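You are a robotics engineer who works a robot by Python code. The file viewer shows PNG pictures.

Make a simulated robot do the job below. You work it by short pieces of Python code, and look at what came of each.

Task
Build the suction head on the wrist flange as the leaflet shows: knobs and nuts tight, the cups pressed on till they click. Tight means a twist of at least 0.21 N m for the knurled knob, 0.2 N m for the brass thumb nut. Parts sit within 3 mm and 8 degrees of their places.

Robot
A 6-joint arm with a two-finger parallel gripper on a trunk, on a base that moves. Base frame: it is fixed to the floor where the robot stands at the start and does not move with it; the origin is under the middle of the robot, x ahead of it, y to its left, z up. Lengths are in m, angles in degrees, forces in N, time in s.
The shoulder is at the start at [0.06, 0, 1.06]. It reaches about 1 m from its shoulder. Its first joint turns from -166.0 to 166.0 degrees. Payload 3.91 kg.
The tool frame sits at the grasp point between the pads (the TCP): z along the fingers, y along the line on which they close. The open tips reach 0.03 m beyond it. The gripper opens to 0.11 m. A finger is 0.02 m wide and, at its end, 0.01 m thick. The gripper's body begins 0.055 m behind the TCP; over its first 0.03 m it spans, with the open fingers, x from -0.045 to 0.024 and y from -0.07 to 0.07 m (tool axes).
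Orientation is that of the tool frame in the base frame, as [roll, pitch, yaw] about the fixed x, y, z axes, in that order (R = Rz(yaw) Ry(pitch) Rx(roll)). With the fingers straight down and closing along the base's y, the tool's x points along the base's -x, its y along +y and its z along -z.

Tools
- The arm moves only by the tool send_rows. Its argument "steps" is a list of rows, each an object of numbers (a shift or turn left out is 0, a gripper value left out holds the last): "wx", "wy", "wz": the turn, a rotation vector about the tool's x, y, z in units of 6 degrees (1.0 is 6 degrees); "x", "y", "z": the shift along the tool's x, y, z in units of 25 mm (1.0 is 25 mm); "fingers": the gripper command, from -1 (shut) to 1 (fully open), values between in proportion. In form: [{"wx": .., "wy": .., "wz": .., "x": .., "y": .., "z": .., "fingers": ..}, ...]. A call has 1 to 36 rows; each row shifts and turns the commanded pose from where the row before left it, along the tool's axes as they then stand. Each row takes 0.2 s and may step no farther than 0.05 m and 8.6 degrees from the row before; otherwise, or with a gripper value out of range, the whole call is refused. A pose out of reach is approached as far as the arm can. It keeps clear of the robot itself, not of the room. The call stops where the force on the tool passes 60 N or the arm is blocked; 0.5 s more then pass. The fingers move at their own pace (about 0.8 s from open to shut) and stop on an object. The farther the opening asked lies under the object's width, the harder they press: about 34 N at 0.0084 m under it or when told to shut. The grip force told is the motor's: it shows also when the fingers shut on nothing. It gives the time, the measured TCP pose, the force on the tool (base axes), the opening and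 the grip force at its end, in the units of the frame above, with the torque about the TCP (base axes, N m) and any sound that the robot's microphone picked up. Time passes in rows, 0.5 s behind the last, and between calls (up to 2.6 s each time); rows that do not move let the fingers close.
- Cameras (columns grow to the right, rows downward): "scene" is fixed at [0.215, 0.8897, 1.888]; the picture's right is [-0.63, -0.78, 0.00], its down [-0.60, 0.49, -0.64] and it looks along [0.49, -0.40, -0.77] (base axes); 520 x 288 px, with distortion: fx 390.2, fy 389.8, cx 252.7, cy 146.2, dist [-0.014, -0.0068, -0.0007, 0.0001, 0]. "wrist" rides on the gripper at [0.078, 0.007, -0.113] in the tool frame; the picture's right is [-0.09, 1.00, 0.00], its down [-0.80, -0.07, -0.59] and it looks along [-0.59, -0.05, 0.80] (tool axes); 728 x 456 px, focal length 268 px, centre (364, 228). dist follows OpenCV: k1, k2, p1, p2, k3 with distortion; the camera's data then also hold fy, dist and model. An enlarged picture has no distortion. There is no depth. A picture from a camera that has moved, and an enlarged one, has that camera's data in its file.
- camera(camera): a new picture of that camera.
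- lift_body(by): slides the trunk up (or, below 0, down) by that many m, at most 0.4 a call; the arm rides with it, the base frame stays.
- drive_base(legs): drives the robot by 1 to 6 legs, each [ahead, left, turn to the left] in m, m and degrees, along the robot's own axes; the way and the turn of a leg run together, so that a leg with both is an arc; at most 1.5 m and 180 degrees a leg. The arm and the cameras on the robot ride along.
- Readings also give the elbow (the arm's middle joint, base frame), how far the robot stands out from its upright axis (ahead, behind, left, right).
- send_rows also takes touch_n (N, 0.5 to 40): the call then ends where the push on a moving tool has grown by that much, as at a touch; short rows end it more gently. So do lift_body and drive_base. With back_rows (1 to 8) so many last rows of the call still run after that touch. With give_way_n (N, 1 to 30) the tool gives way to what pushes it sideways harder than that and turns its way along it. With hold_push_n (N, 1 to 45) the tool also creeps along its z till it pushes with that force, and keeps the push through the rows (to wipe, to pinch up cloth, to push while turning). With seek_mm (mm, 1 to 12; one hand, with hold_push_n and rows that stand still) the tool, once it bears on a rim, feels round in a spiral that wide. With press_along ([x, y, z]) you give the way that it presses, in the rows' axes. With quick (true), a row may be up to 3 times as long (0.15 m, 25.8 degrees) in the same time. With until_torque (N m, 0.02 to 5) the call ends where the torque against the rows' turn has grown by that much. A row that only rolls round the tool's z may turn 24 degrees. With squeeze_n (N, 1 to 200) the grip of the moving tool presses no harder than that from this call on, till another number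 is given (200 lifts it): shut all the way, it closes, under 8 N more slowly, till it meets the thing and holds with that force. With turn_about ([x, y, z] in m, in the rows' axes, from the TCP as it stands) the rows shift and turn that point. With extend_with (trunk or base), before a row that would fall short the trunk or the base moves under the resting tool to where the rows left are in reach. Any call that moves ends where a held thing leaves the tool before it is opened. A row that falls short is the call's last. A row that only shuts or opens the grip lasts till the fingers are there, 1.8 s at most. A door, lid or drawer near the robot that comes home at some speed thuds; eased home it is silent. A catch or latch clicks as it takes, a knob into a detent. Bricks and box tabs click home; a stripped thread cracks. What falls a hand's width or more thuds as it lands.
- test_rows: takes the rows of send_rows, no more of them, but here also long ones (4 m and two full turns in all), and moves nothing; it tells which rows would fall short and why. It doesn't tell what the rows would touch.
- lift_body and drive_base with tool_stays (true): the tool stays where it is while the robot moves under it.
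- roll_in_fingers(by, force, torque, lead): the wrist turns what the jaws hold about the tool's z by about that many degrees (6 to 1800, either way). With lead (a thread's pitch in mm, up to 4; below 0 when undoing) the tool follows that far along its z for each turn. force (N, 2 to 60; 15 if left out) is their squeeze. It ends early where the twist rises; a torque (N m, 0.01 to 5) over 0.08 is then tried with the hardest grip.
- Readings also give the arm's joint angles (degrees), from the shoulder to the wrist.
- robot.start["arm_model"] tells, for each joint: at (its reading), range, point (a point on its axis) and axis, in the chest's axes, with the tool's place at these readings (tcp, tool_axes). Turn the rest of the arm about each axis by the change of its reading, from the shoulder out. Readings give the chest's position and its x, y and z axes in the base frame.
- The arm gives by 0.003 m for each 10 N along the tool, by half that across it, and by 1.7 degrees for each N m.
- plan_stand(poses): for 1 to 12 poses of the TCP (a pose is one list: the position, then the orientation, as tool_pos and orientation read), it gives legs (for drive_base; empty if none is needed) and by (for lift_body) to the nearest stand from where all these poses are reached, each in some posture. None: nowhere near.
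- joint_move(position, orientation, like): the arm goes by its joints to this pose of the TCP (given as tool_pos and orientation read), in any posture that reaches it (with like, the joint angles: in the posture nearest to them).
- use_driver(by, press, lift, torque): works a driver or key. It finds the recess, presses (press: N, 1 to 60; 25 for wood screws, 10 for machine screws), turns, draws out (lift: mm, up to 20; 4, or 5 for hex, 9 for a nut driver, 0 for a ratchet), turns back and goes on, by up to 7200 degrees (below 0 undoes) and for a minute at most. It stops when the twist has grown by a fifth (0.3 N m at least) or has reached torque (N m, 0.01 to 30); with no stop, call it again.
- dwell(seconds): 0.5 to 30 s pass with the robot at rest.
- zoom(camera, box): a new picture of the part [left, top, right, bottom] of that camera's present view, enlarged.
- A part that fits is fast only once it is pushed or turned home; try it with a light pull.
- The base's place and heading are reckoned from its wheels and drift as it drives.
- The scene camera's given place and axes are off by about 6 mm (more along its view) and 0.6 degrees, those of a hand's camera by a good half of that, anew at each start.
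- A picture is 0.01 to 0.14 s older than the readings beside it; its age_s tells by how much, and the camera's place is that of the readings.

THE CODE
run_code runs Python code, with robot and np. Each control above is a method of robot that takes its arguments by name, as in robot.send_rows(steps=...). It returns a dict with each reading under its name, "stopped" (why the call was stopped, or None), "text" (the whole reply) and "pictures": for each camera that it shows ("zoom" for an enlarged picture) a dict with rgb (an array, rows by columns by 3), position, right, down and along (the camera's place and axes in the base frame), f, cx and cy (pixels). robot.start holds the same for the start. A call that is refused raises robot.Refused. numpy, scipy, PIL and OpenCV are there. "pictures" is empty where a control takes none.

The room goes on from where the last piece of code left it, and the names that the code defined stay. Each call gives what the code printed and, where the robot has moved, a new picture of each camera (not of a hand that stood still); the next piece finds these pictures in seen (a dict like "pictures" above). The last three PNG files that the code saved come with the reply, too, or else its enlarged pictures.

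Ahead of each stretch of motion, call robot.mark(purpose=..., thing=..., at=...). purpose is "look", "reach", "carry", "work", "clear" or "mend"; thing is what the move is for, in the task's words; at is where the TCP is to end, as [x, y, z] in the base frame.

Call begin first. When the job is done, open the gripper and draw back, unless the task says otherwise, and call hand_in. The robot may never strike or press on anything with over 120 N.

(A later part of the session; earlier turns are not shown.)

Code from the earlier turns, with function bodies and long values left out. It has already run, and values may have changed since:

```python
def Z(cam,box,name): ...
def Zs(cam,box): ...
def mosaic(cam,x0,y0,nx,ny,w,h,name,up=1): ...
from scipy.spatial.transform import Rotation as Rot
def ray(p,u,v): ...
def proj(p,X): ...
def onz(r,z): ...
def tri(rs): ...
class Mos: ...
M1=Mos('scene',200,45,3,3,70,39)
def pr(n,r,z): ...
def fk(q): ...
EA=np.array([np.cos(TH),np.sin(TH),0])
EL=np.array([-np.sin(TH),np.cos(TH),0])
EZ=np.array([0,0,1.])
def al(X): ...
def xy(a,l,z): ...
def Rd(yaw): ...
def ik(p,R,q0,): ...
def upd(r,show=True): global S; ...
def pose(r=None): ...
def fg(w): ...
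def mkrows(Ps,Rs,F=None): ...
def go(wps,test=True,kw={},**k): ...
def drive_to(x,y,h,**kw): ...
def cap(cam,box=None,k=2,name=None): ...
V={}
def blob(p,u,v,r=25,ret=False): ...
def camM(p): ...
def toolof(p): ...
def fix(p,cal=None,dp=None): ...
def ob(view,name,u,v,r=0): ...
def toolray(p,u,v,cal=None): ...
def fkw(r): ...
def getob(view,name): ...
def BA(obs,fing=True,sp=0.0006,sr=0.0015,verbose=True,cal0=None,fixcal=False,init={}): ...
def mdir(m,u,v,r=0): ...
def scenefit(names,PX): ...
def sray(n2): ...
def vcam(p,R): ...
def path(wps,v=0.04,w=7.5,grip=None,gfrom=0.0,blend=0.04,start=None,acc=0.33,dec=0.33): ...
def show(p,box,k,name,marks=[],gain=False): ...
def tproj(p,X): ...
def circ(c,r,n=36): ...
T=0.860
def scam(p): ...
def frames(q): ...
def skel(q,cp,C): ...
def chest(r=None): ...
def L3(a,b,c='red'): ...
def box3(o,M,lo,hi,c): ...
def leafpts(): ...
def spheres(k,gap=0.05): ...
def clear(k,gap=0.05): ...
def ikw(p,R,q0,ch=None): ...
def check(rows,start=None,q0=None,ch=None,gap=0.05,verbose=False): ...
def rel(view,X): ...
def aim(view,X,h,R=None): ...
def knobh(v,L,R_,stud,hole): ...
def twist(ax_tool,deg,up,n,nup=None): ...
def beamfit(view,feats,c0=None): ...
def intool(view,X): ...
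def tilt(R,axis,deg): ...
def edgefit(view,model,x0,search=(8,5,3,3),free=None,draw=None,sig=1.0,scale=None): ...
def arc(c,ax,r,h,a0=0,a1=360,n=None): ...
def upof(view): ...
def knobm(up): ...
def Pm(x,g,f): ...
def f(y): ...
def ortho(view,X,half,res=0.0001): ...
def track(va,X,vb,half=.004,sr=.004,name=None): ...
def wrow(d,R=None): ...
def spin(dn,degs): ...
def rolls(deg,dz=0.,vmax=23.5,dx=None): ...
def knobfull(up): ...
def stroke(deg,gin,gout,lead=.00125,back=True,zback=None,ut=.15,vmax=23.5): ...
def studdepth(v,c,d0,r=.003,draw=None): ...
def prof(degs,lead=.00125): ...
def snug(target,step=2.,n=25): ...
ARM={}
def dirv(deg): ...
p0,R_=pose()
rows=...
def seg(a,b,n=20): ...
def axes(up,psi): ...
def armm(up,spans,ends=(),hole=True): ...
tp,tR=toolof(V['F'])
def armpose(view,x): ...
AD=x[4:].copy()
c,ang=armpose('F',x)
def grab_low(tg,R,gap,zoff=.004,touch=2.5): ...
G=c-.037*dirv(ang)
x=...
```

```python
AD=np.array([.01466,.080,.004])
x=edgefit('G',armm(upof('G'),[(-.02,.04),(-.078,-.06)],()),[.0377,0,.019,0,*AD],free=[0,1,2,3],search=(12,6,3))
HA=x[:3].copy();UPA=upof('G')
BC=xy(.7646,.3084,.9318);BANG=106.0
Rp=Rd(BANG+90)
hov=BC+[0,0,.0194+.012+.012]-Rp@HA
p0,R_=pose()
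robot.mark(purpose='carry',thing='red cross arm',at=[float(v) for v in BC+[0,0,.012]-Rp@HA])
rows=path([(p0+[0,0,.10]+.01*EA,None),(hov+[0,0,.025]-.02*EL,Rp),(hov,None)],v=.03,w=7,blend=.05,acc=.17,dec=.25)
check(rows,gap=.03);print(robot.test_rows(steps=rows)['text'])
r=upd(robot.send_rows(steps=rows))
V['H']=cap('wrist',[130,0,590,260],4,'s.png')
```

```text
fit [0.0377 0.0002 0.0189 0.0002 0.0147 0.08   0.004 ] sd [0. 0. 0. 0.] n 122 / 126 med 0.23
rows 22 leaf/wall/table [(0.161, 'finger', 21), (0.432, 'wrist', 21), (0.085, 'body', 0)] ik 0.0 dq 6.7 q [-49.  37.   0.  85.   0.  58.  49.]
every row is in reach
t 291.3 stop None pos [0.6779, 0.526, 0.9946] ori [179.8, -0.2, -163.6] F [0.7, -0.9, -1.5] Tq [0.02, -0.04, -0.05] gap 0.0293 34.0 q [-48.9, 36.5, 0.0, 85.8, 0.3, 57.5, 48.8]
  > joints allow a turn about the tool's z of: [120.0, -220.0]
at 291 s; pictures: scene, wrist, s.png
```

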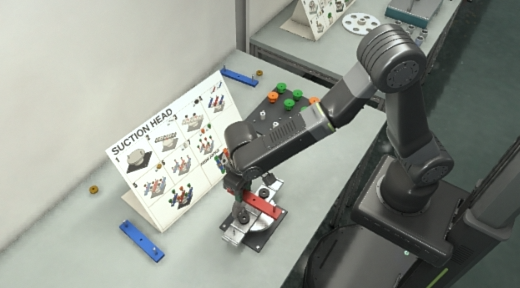

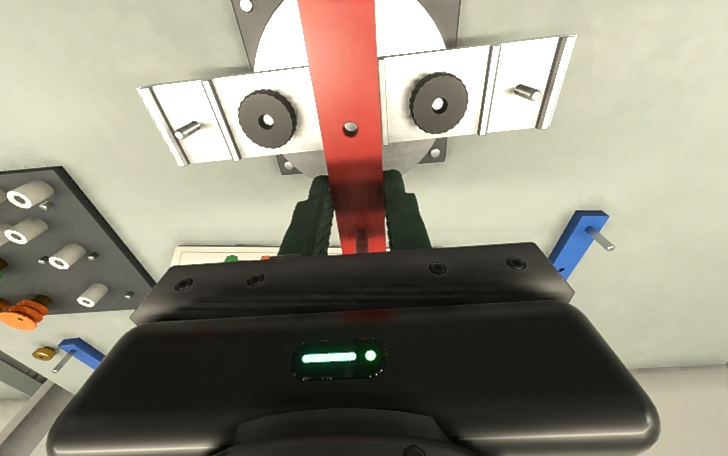

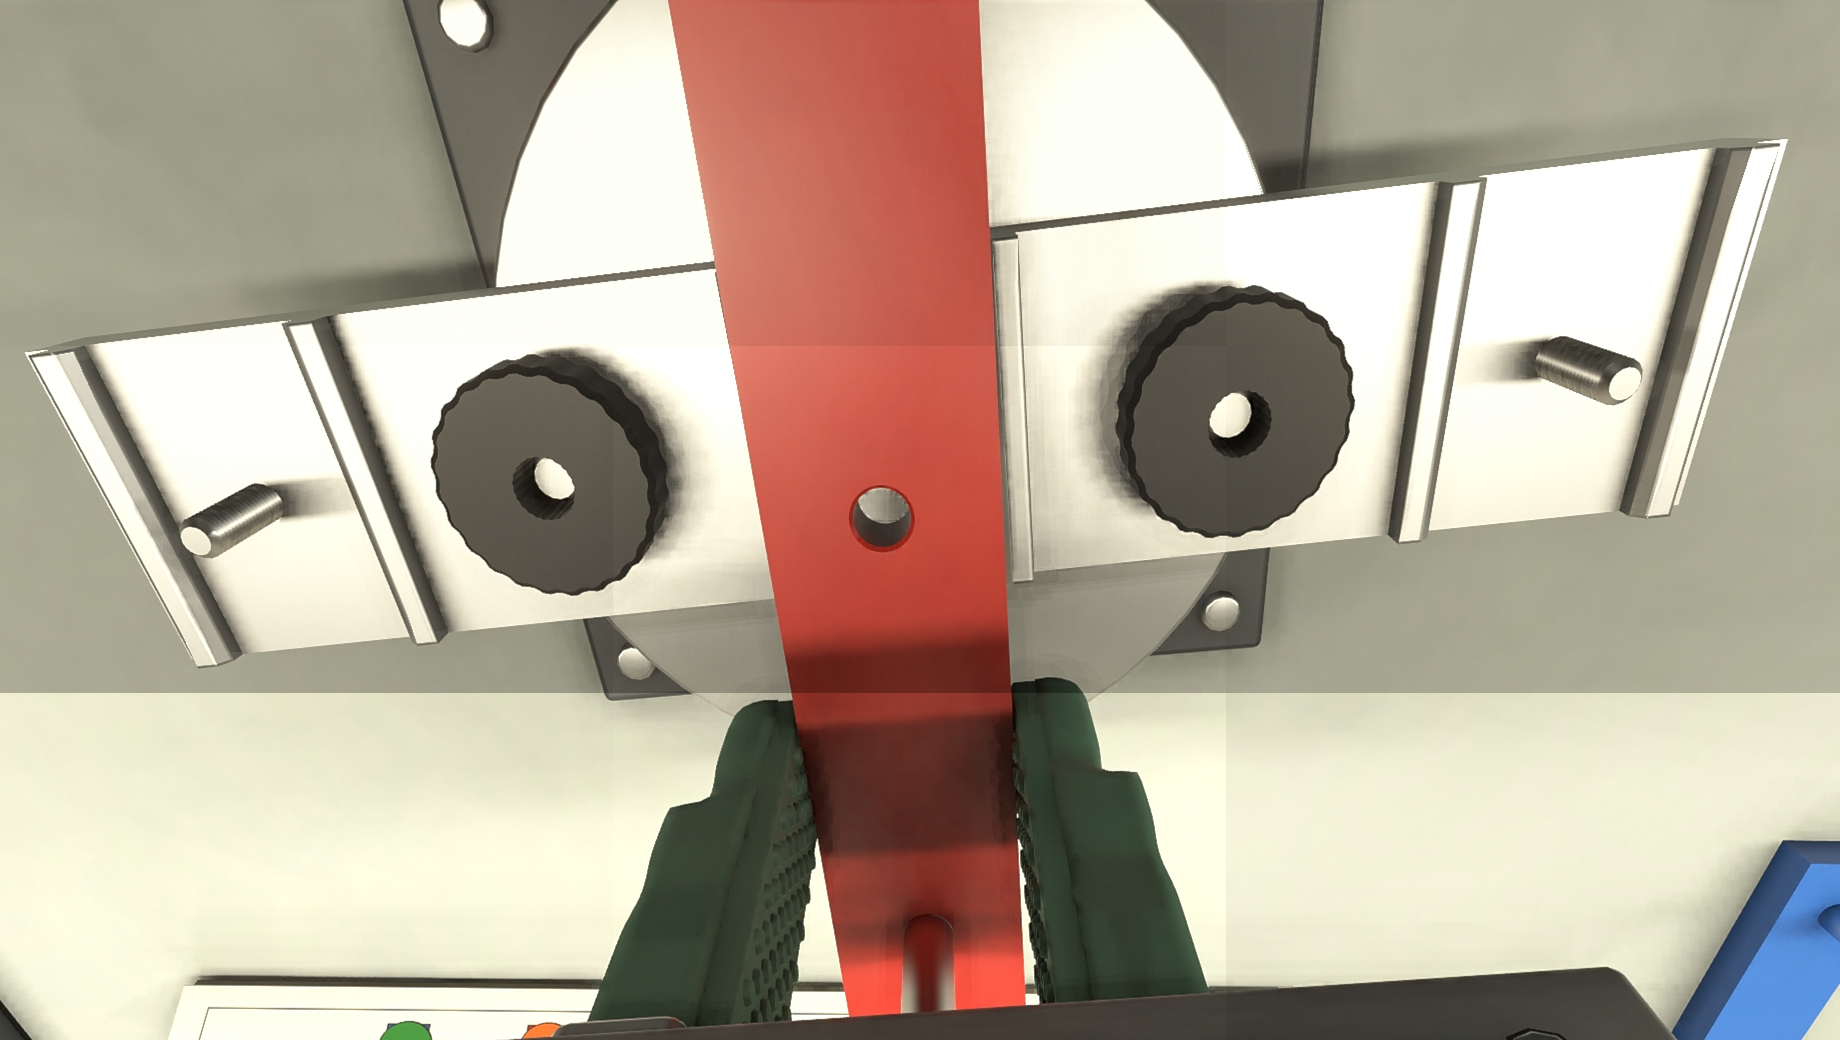

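```python
from scipy.optimize import brentq
def pair(view,ua,ub,dist):
    "two points of one height, dist apart"
    p=fix(V[view]);z=brentq(lambda z:np.linalg.norm(onz(ray(p,*ua),z)-onz(ray(p,*ub),z))-dist,.8,1.0)
    A,B=onz(ray(p,*ua),z),onz(ray(p,*ub),z);d=B-A;return A,B,np.degrees(np.arctan2(d[1],d[0]))
ua=blob(V['H'],195,540,22);ub=blob(V['H'],1625,384,24);print(ua,ub)
A,B,ang=pair('H',(195.5,540),(1625,384),.2);print(al(A),al(B),al((A+B)/2),ang)
A2,B2,ang2=pair('H',(544,488),(1240,424),.1);print('knobs',al((A2+B2)/2),ang2)
A3,B3,ang3=pair('H',(26,353),(1787,140),.25);print('corners',al((A3+B3)/2+.024*dirv(ang3-90)),ang3)
x=edgefit('H',armm(UPA,[(-.02,.04),(-.075,-.06)],()),[*HA,0,*AD],free=[0,1,2,3],search=(12,6,3))
tp,tR=toolof(V['H']);print('hole',al(tp+tR@x[:3]),'arm dir',armpose('H',x)[1]%360,'tilt',al(tR@UPA))
```

```text
(195.50476837158203, 540.6273612976074) (1627.541311264038, 386.85882568359375)
[0.7638 0.2076 0.9518] [0.7629 0.4076 0.9518] [0.7634 0.3076 0.9518] 107.15668422476757
knobs [0.7635 0.3079 0.9467] 106.21547765753157
corners [0.7636 0.3076 0.9316] 107.18757466408468
fit [0.0375 0.0002 0.0192 0.0002 0.0147 0.08   0.004 ] sd [0.0001 0.     0.0001 0.    ] n 121 / 122 med 0.38
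hole [0.7639 0.3081 0.9756] arm dir 196.17207482293236 tilt [-0.0011 -0.0044  1.    ]
at 291 s; pictures: none, as the robot has not moved
```

```python
BC=(A+B)/2-[0,0,.020];BANG=ang
def placeplan(view,H,up,psi_now,psi_goal,X):
    "pose that brings the held point H to X, level, and turned to psi_goal"
    tp,tR=toolof(V[view]);u=tR@up;Lv=Rot.from_rotvec(np.cross(u,EZ)).as_matrix()
    Q=Rot.from_euler('z',(psi_goal-psi_now+180)%360-180,degrees=True).as_matrix()@Lv
    return pose()[0]+(X-Q@tR@H-tp),Q@pose()[1]
tg,Rg=placeplan('H',x[:3],UPA,armpose('H',x)[1],BANG+90,BC+[0,0,.0113])
rows=path([(tg+[0,0,.024],Rg)],v=.006,acc=.6,dec=.6)
rows+=[wrow([0,0,-.002],Rg)]*3+[wrow([0,0,-.0035],Rg)]*3+[wrow([0,0,-.002],Rg)]*7
r=upd(robot.send_rows(steps=rows,touch_n=6))
V['I']=cap('wrist',[130,0,590,260],4,'s.png');print('goal z',tg[2])
```

```text
t 294.5 stop stopped in row 13: the force on the tool changed by as much as was asked; the commanded pose now lies on the row's line, as far along as the tool got pos [0.6754, 0.5273, 0.9648] ori [-180.0, 0.0, -162.8] F [0.4, 1.0, 0.3] Tq [0.04, -0.04, -0.05] gap 0.0293 33.6 q [-49.2, 39.2, 0.0, 87.2, 0.1, 53.7, 48.2]
  > joints allow a turn about the tool's z of: [120.0, -220.0]
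  > stopped in row 13: the force on the tool changed by as much as was asked; the commanded pose now lies on the row's line, as far along as the tool got
goal z 0.9620543490129335
at 294 s; pictures: scene, wrist, s.png
```

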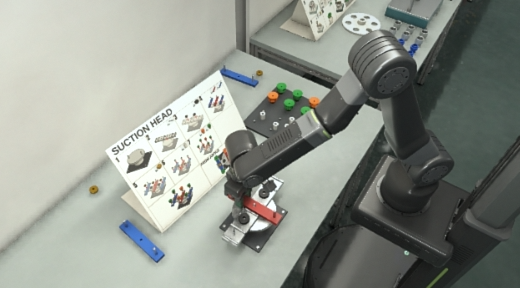

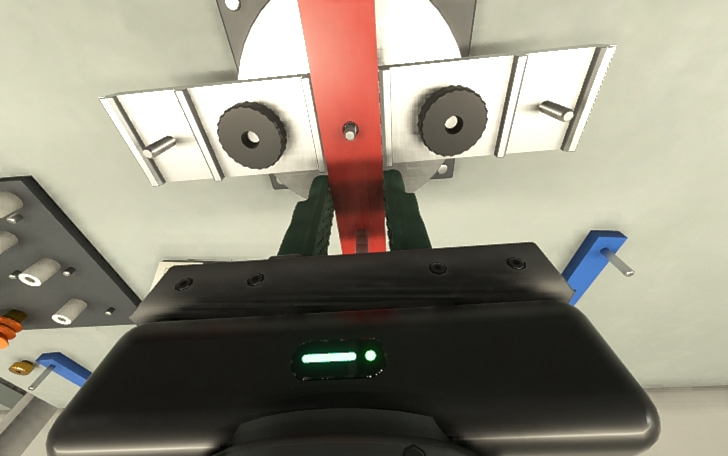

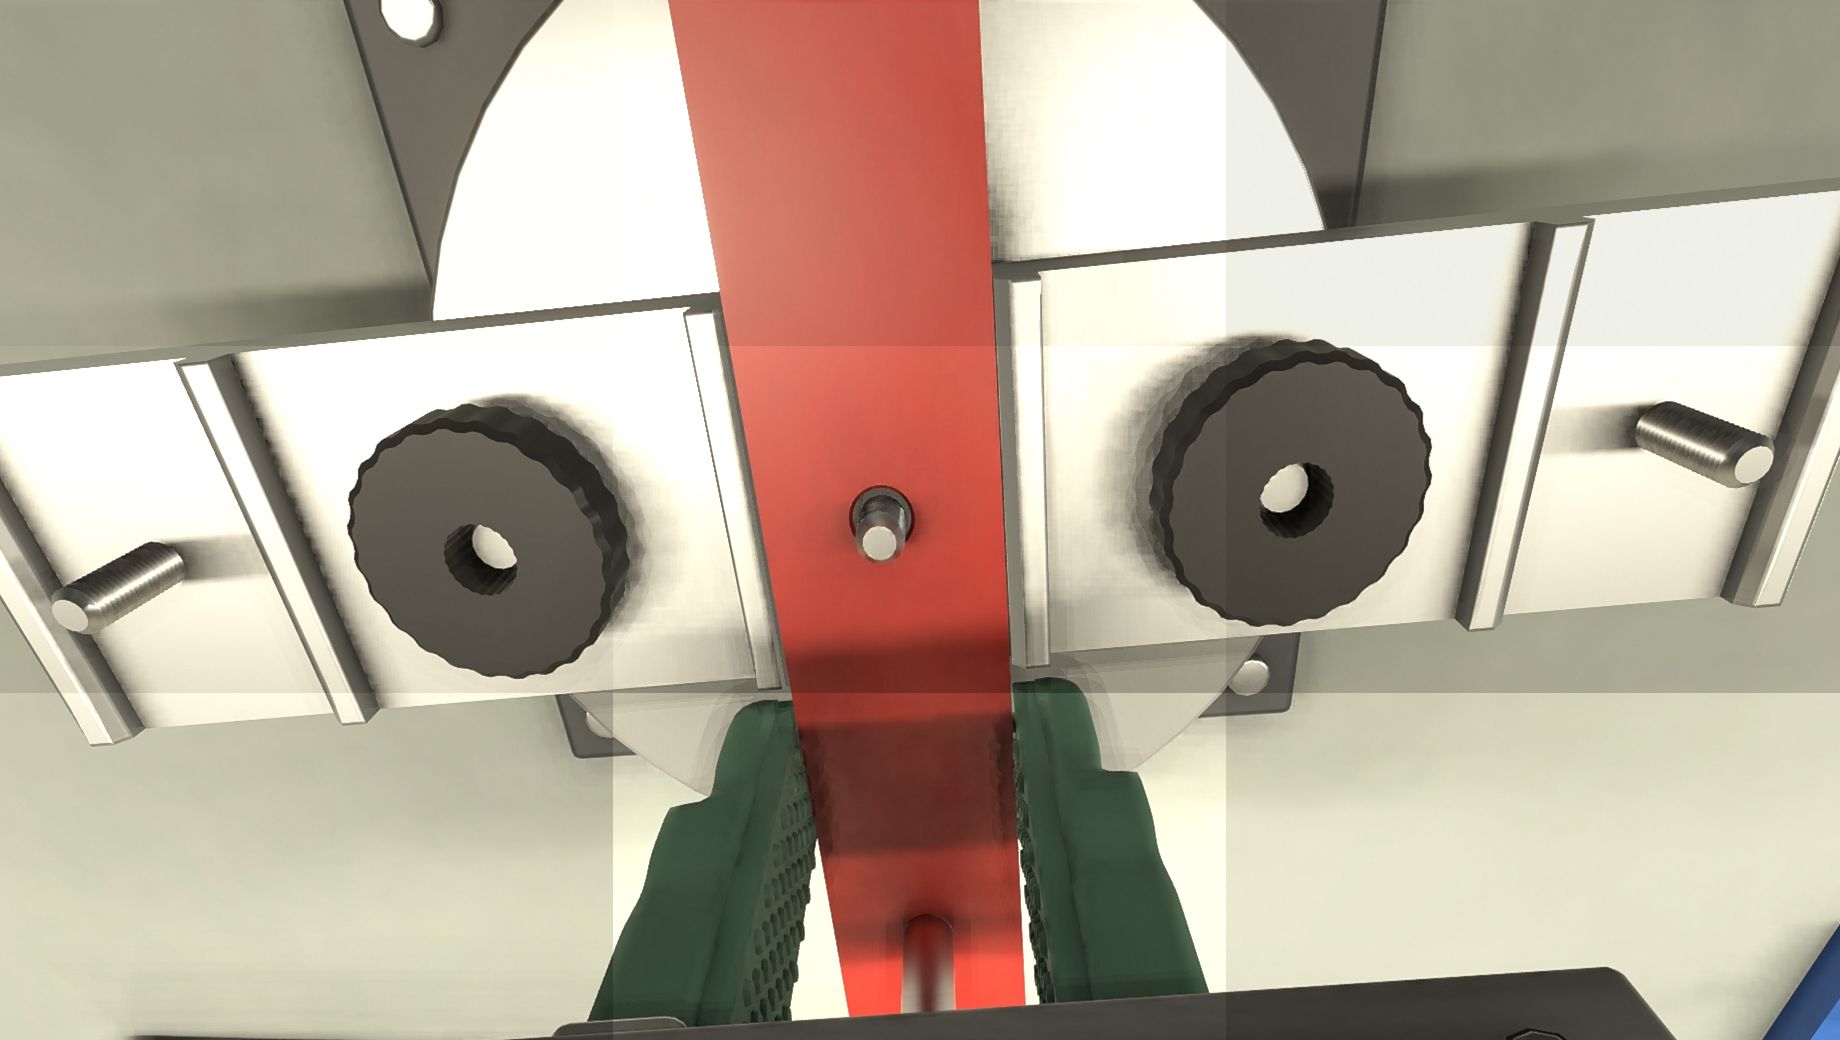

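```python
A,B,ang=pair('I',(66,615),(1752,464),.2);tp,tR=toolof(V['I']);print(al(A),al(B),ang,'arm top',al(tp+tR@x[:3]),armpose('I',x)[1]%360,al(tR@UPA))
p=fix(V['I']);print('centre stud',al(onz(ray(p,879,543),A[2])))
print('arm top over beam',(tp+tR@x[:3])[2]-(A[2]-.020))
V['Is']=cap('scene',[225,175,295,245],12,'s.png')
```

```text
[0.7644 0.2073 0.9523] [0.7631 0.4073 0.9523] 107.2736235417221 arm top [0.7628 0.3079 0.947 ] 197.0923500034135 [-0.0017 -0.0005  1.    ]
centre stud [0.7638 0.3077 0.9523]
arm top over beam 0.014696618515848803
at 294 s; pictures: s.png
```

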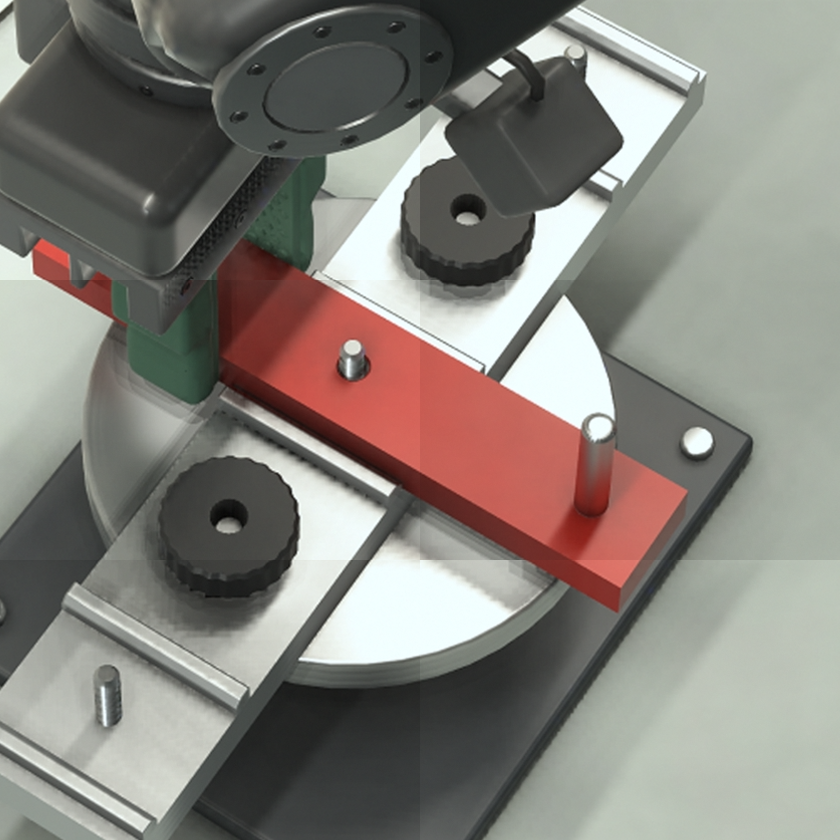

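```python
r=upd(robot.send_rows(steps=[wrow([*(0.0007*EA)[:2],-.0005])]+[wrow([0,0,-.001])]*8,touch_n=9))
V['I']=cap('wrist',[130,0,590,260],4,'s.png')
V['Is']=cap('scene',[225,175,295,245],12,'s2.png')
```

```text
t 296.0 stop stopped in row 5: the force on the tool changed by as much as was asked; the commanded pose now lies on the row's line, as far along as the tool got pos [0.6768, 0.528, 0.9647] ori [-180.0, 0.0, -162.8] F [0.1, -0.2, -0.6] Tq [0.03, -0.04, -0.01] gap 0.0293 34.2 q [-49.1, 39.3, 0.0, 86.9, 0.1, 53.8, 48.2]
  > joints allow a turn about the tool's z of: [120.0, -220.0]
  > stopped in row 5: the force on the tool changed by as much as was asked; the commanded pose now lies on the row's line, as far along as the tool got
at 296 s; pictures: scene, wrist, s.png, s2.png
```

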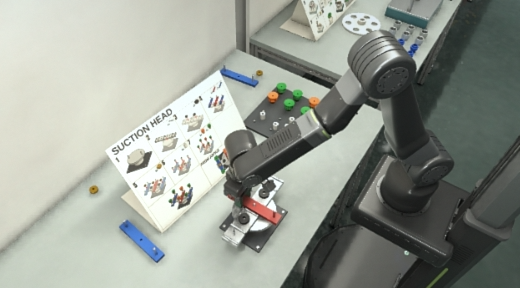

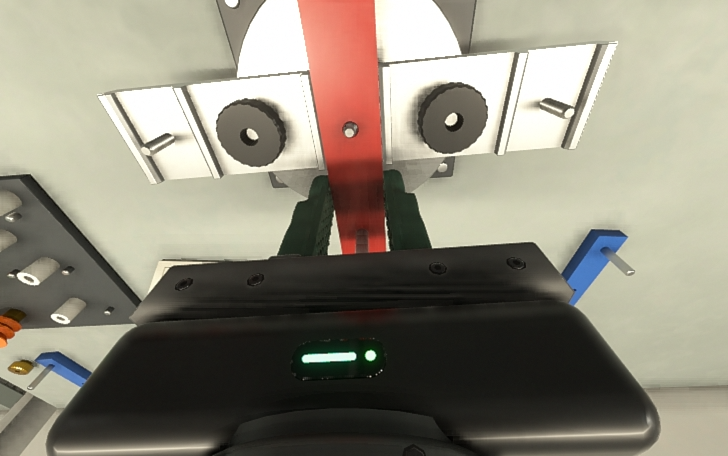

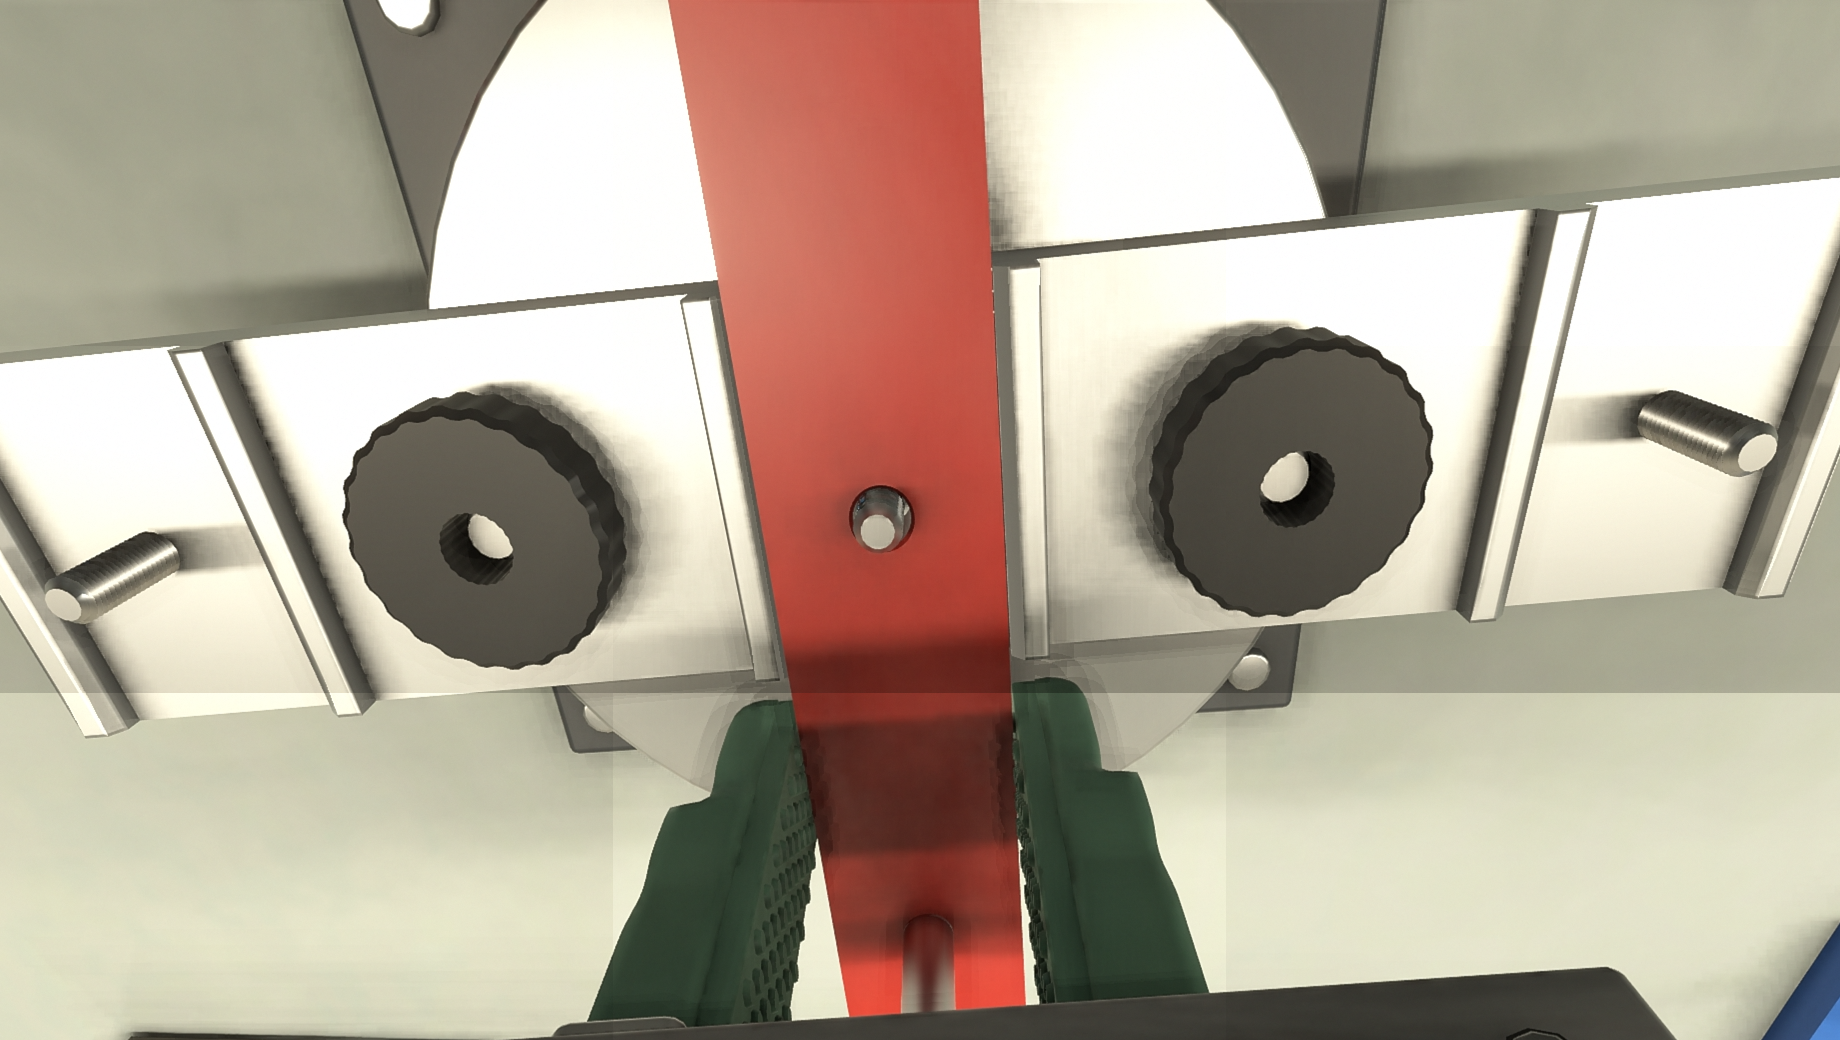

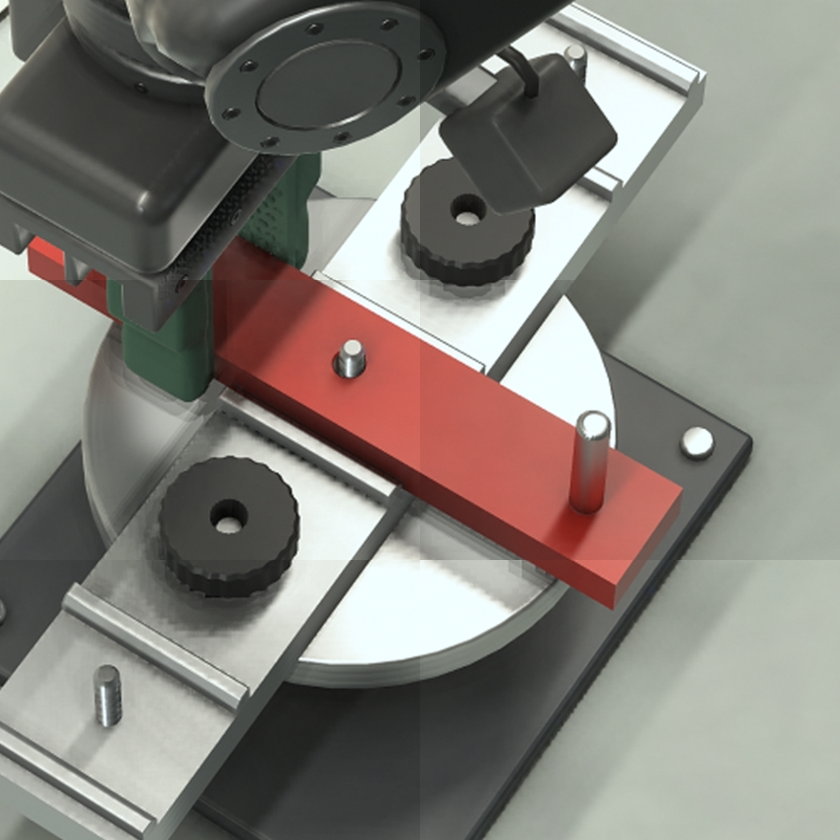

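```python
V['Is']=cap('scene',[240,195,290,230],14)
show(V['Is'],[0,0,700,490],2,'s.png')
sc=scam(V['Is'])
for h in (0,.005,.01,.02): print(h,proj(sc,BC+[0,0,h]),proj(sc,BC+[0,0,h]-.08*dirv(17.2)+.015*dirv(107.2)),proj(sc,BC+[0,0,h]-.024*dirv(17.2)+.015*dirv(107.2)))
```

```text
0 [200.0059 175.6633] [502.922  427.4366] [260.389  288.1189]
0.005 [200.2943 162.5644] [504.3129 414.8013] [260.8957 275.218 ]
0.01 [200.5847 149.3738] [505.7138 402.0745] [261.406  262.2254]
0.02 [201.1716 122.7135] [508.5465 376.3426] [262.4375 235.9611]
at 296 s; pictures: s.png
```

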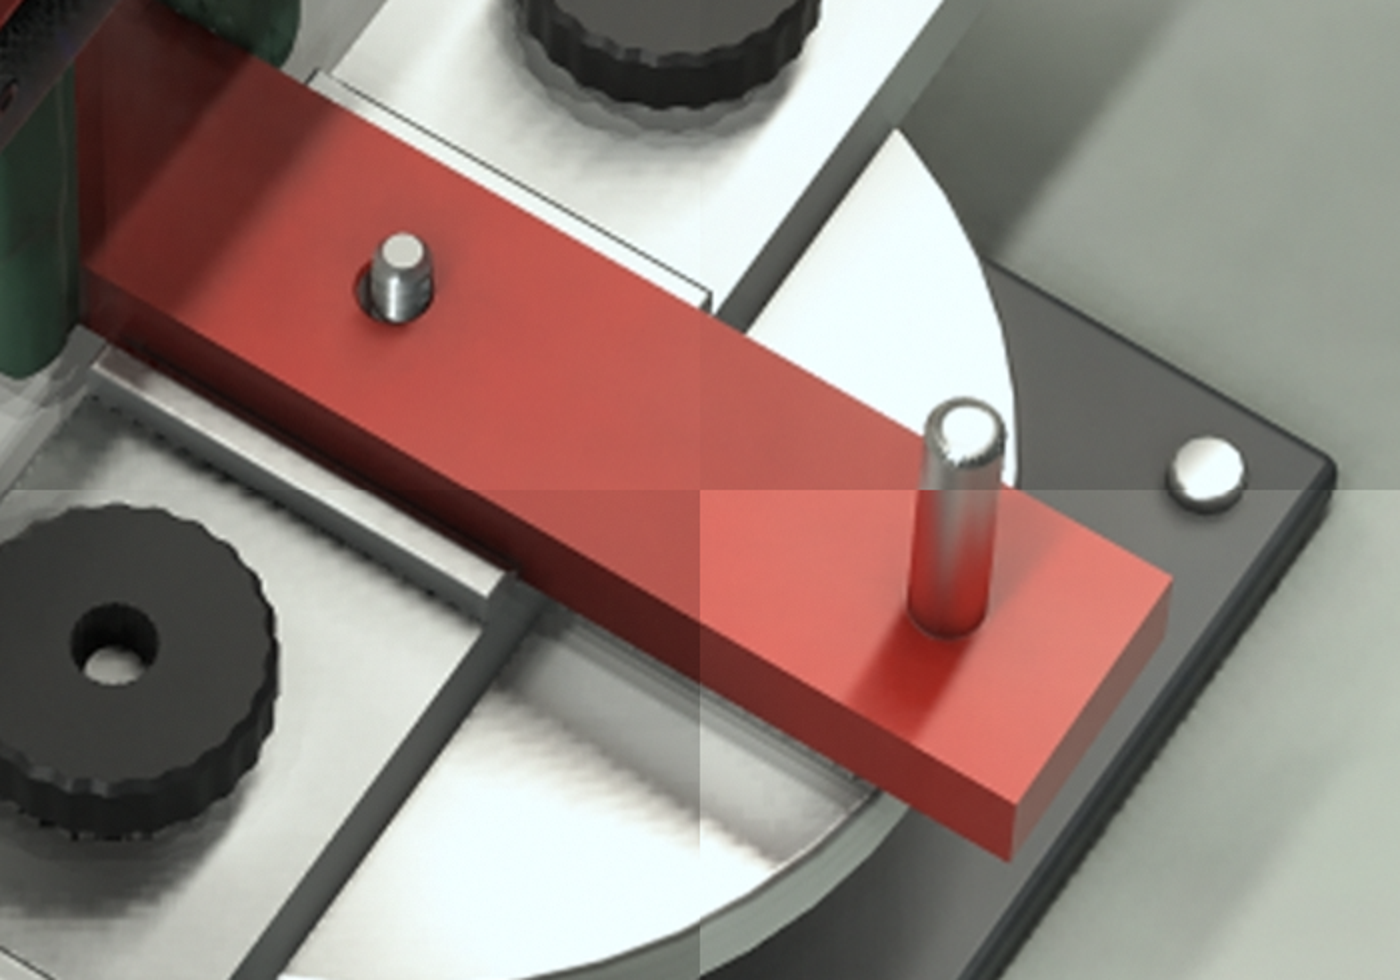

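```python
AD=np.array([.015,.082,.0041])
c,ang=ARM['blueR'];c=xy(1.168,-.192,.872);G=c-.037*dirv(21.1);G[2]=.89
p0,R_=pose()
rows=[{'fingers':fg(.042)}]+path([(p0+[0,0,.075],None),(xy(.85,-.10,1.03),Rd(201.1)),(G+[0,0,.09]-.03*EA,None),(G+[0,0,.06],None)],v=.045,blend=.08,grip=.05,gfrom=.3)
check(rows);print(robot.test_rows(steps=rows)['text'])
robot.mark(purpose='clear',thing='red cross arm',at=[float(v) for v in p0+[0,0,.07]])
upd(robot.send_rows(steps=rows[:1]),False)
robot.mark(purpose='reach',thing='blue cross arm',at=[float(v) for v in G])
r=upd(robot.send_rows(steps=rows[1:]))
V['J']=cap('wrist',[200,0,470,260],5,'s.png')
```

```text
rows 22 leaf/wall/table [(0.134, 'finger', 10), (0.105, 'wrist', 21), (0.14, 'upper', 0)] ik 0.0 dq 10.3 q [  8.  68.   0.  33.   0.  80. -13.]
every row is in reach
t 301.6 stop None pos [1.1381, 0.1413, 0.9508] ori [180.0, 0.0, -159.1] F [-0.3, 0.0, 0.5] Tq [0.02, -0.04, -0.02] gap 0.0505 0.1 q [8.2, 67.1, 0.0, 33.4, 0.0, 79.3, -12.8]
  > joints allow a turn about the tool's z of: [180.0, -160.0]
at 302 s; pictures: scene, wrist, s.png
```

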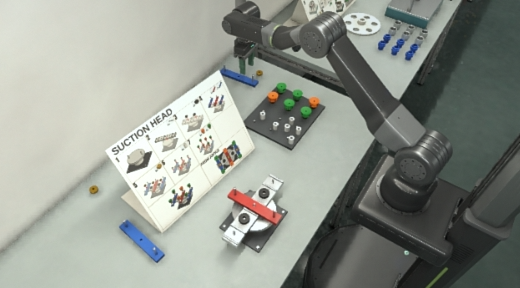

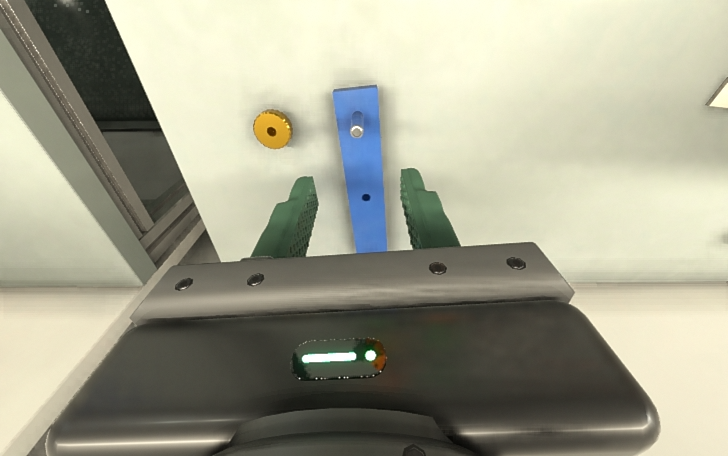

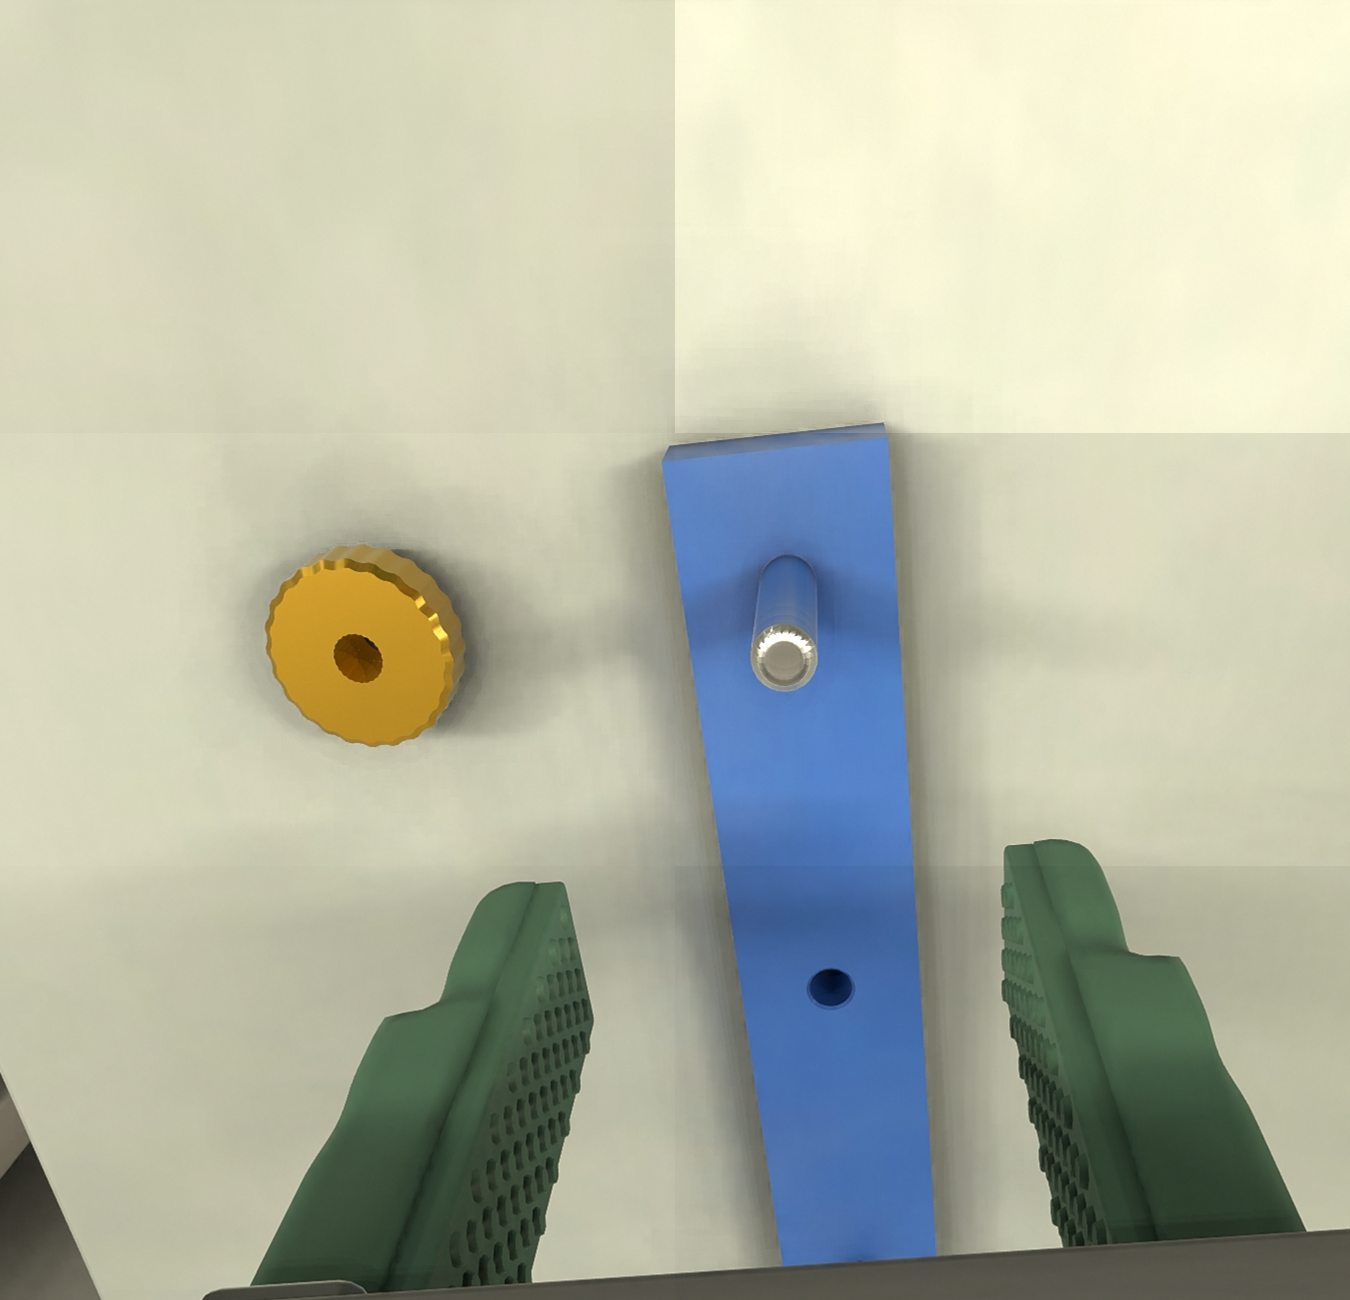

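```python
c=intool('J',onz(ray(fix(V['J']),830,988),T+.012))
x=edgefit('J',armm(upof('J'),[(-.045,.08)],()),[*c,0,*AD],free=[0,1,2,3],draw='s2.png')
c,ang=armpose('J',x);print(al(c),ang,al(toolof(V['J'])[0]))
X,e=tri([ray(fix(V['J']),358,658),ray(fix(V['b4']),189,272),sray(mdir(M1,441,201))]);print('nutR',al(X),e);NR=X
G=c-.037*dirv(ang-180);G[2]=c[2]+.0195
tg=rel('J',G)
rows=path([(tg+[0,0,.02],Rd(ang)),(tg,None)],v=.02,grip=.042,blend=.01,dec=.2)+[{'fingers':-1}]
r=upd(robot.send_rows(steps=rows))
V['K']=cap('wrist',[270,0,450,260],5,'s.png')
x=edgefit('K',armm(upof('K'),[(.005,.022),(.055,.08)],()),[-.037,0,.0195,0,*AD],free=[0,1,2,3],search=(25,12,6,3),draw='s2.png')
```

```text
fit [-0.0375  0.0023  0.0821 -0.0009  0.015   0.082   0.0041] sd [0.0001 0.     0.0001 0.    ] n 160 / 168 med 0.26
[ 1.1682 -0.1909  0.8703] -158.63106529858206 [ 1.1308 -0.1957  0.9524]
nutR [ 1.1088 -0.256   0.8774] [0.0014, 0.0013, 0.0012]
t 304.6 stop None pos [1.1401, 0.1447, 0.8914] ori [180.0, 0.0, -158.7] F [-0.4, -2.0, 2.9] Tq [-0.14, 0.24, 0.08] gap 0.0291 34.0 q [8.0, 71.3, 0.0, 34.9, 0.0, 73.8, -13.0]
  > joints allow a turn about the tool's z of: [180.0, -160.0]
fit [-0.0354  0.0003  0.0206 -0.0009  0.015   0.082   0.0041] sd [0.0002 0.0001 0.0003 0.0001] n 75 / 88 med 0.69
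at 305 s; pictures: scene, wrist, s.png, s2.png
```

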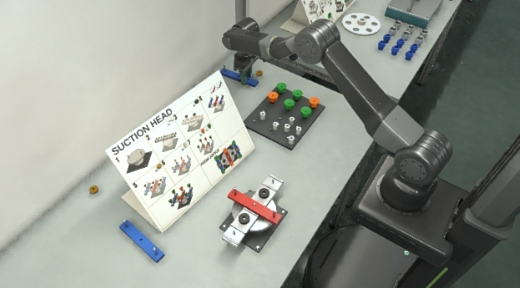

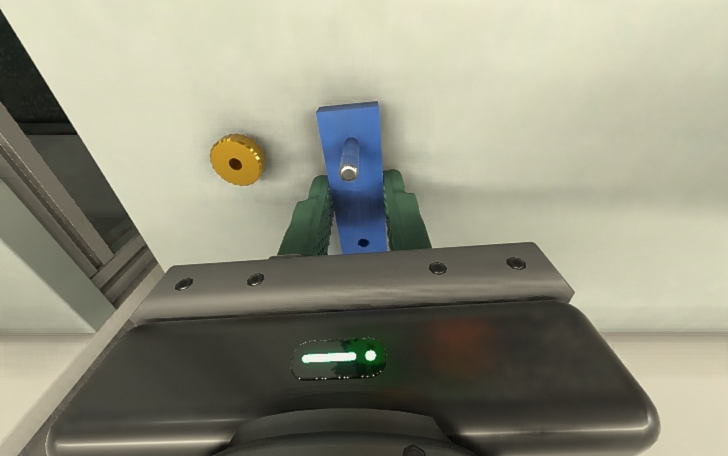

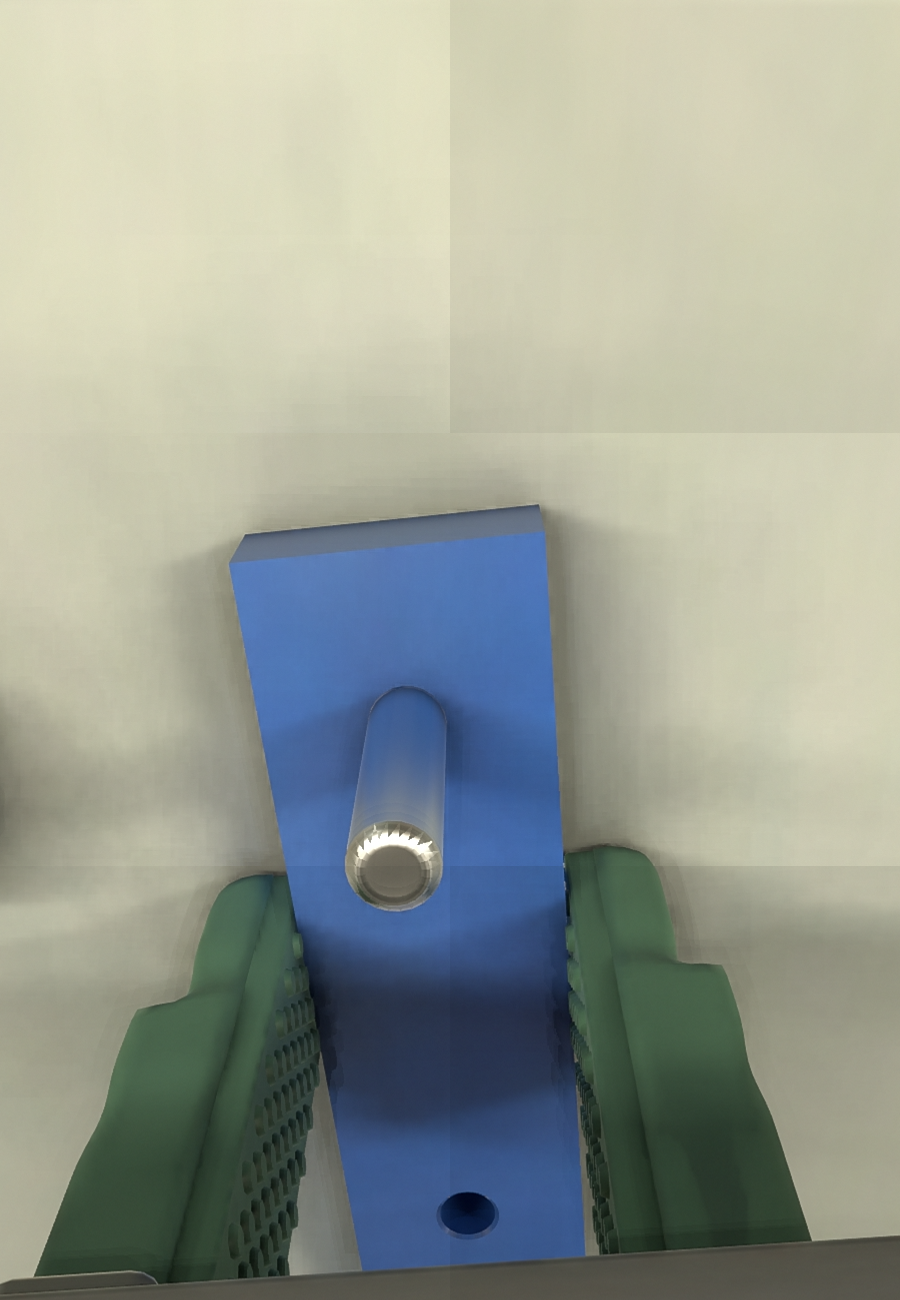

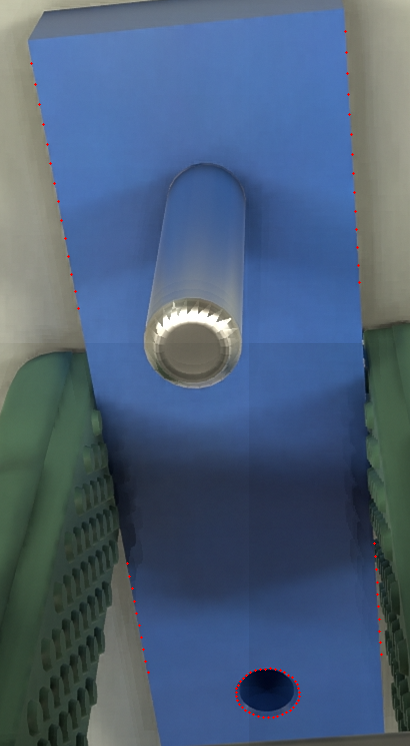

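```python
x=edgefit('K',armm(upof('K'),[(.005,.022),(.055,.08)],(1,)),x,free=[0,1,2,3],search=(8,5,3))
HA=x[:3].copy();UPA=upof('K');XA=x.copy()
SR=BC-.1*dirv(BANG);SL=BC+.1*dirv(BANG)
Rp=Rd(BANG+90)
hov=SR+[0,0,.020+.012+.014]-Rp@HA
p0,R_=pose()
robot.mark(purpose='carry',thing='blue cross arm',at=[float(v) for v in SR+[0,0,.012]-Rp@HA])
rows=path([(p0+[0,0,.09]-.01*EA,None),(xy(.78,-.10,1.02),Rp),(hov+[0,0,.02]-.03*EL,Rp),(hov,None)],v=.04,blend=.08,acc=.17,dec=.25)
check(rows,gap=.03);print(robot.test_rows(steps=rows)['text'])
r=upd(robot.send_rows(steps=rows))
V['L']=cap('wrist',[250,60,700,270],4,'s.png')
```

```text
fit [-0.0354  0.0002  0.0206 -0.0007  0.015   0.082   0.0041] sd [0.     0.     0.0001 0.0001] n 90 / 100 med 0.4
rows 24 leaf/wall/table [(0.134, 'fore', 0), (0.104, 'body', 0), (0.086, 'body', 0)] ik 0.0 dq 10.0 q [-48.  24.   0. 106.  -0.  50.  47.]
every row is in reach
t 310.4 stop None pos [0.6359, 0.4053, 0.9959] ori [180.0, 0.0, -162.5] F [-0.2, 0.2, -1.2] Tq [-0.01, 0.08, 0.0] gap 0.0291 34.1 q [-47.2, 23.7, 0.0, 106.7, 0.0, 49.5, 46.0]
  > joints allow a turn about the tool's z of: [120.0, -210.0]
at 310 s; pictures: scene, wrist, s.png
```

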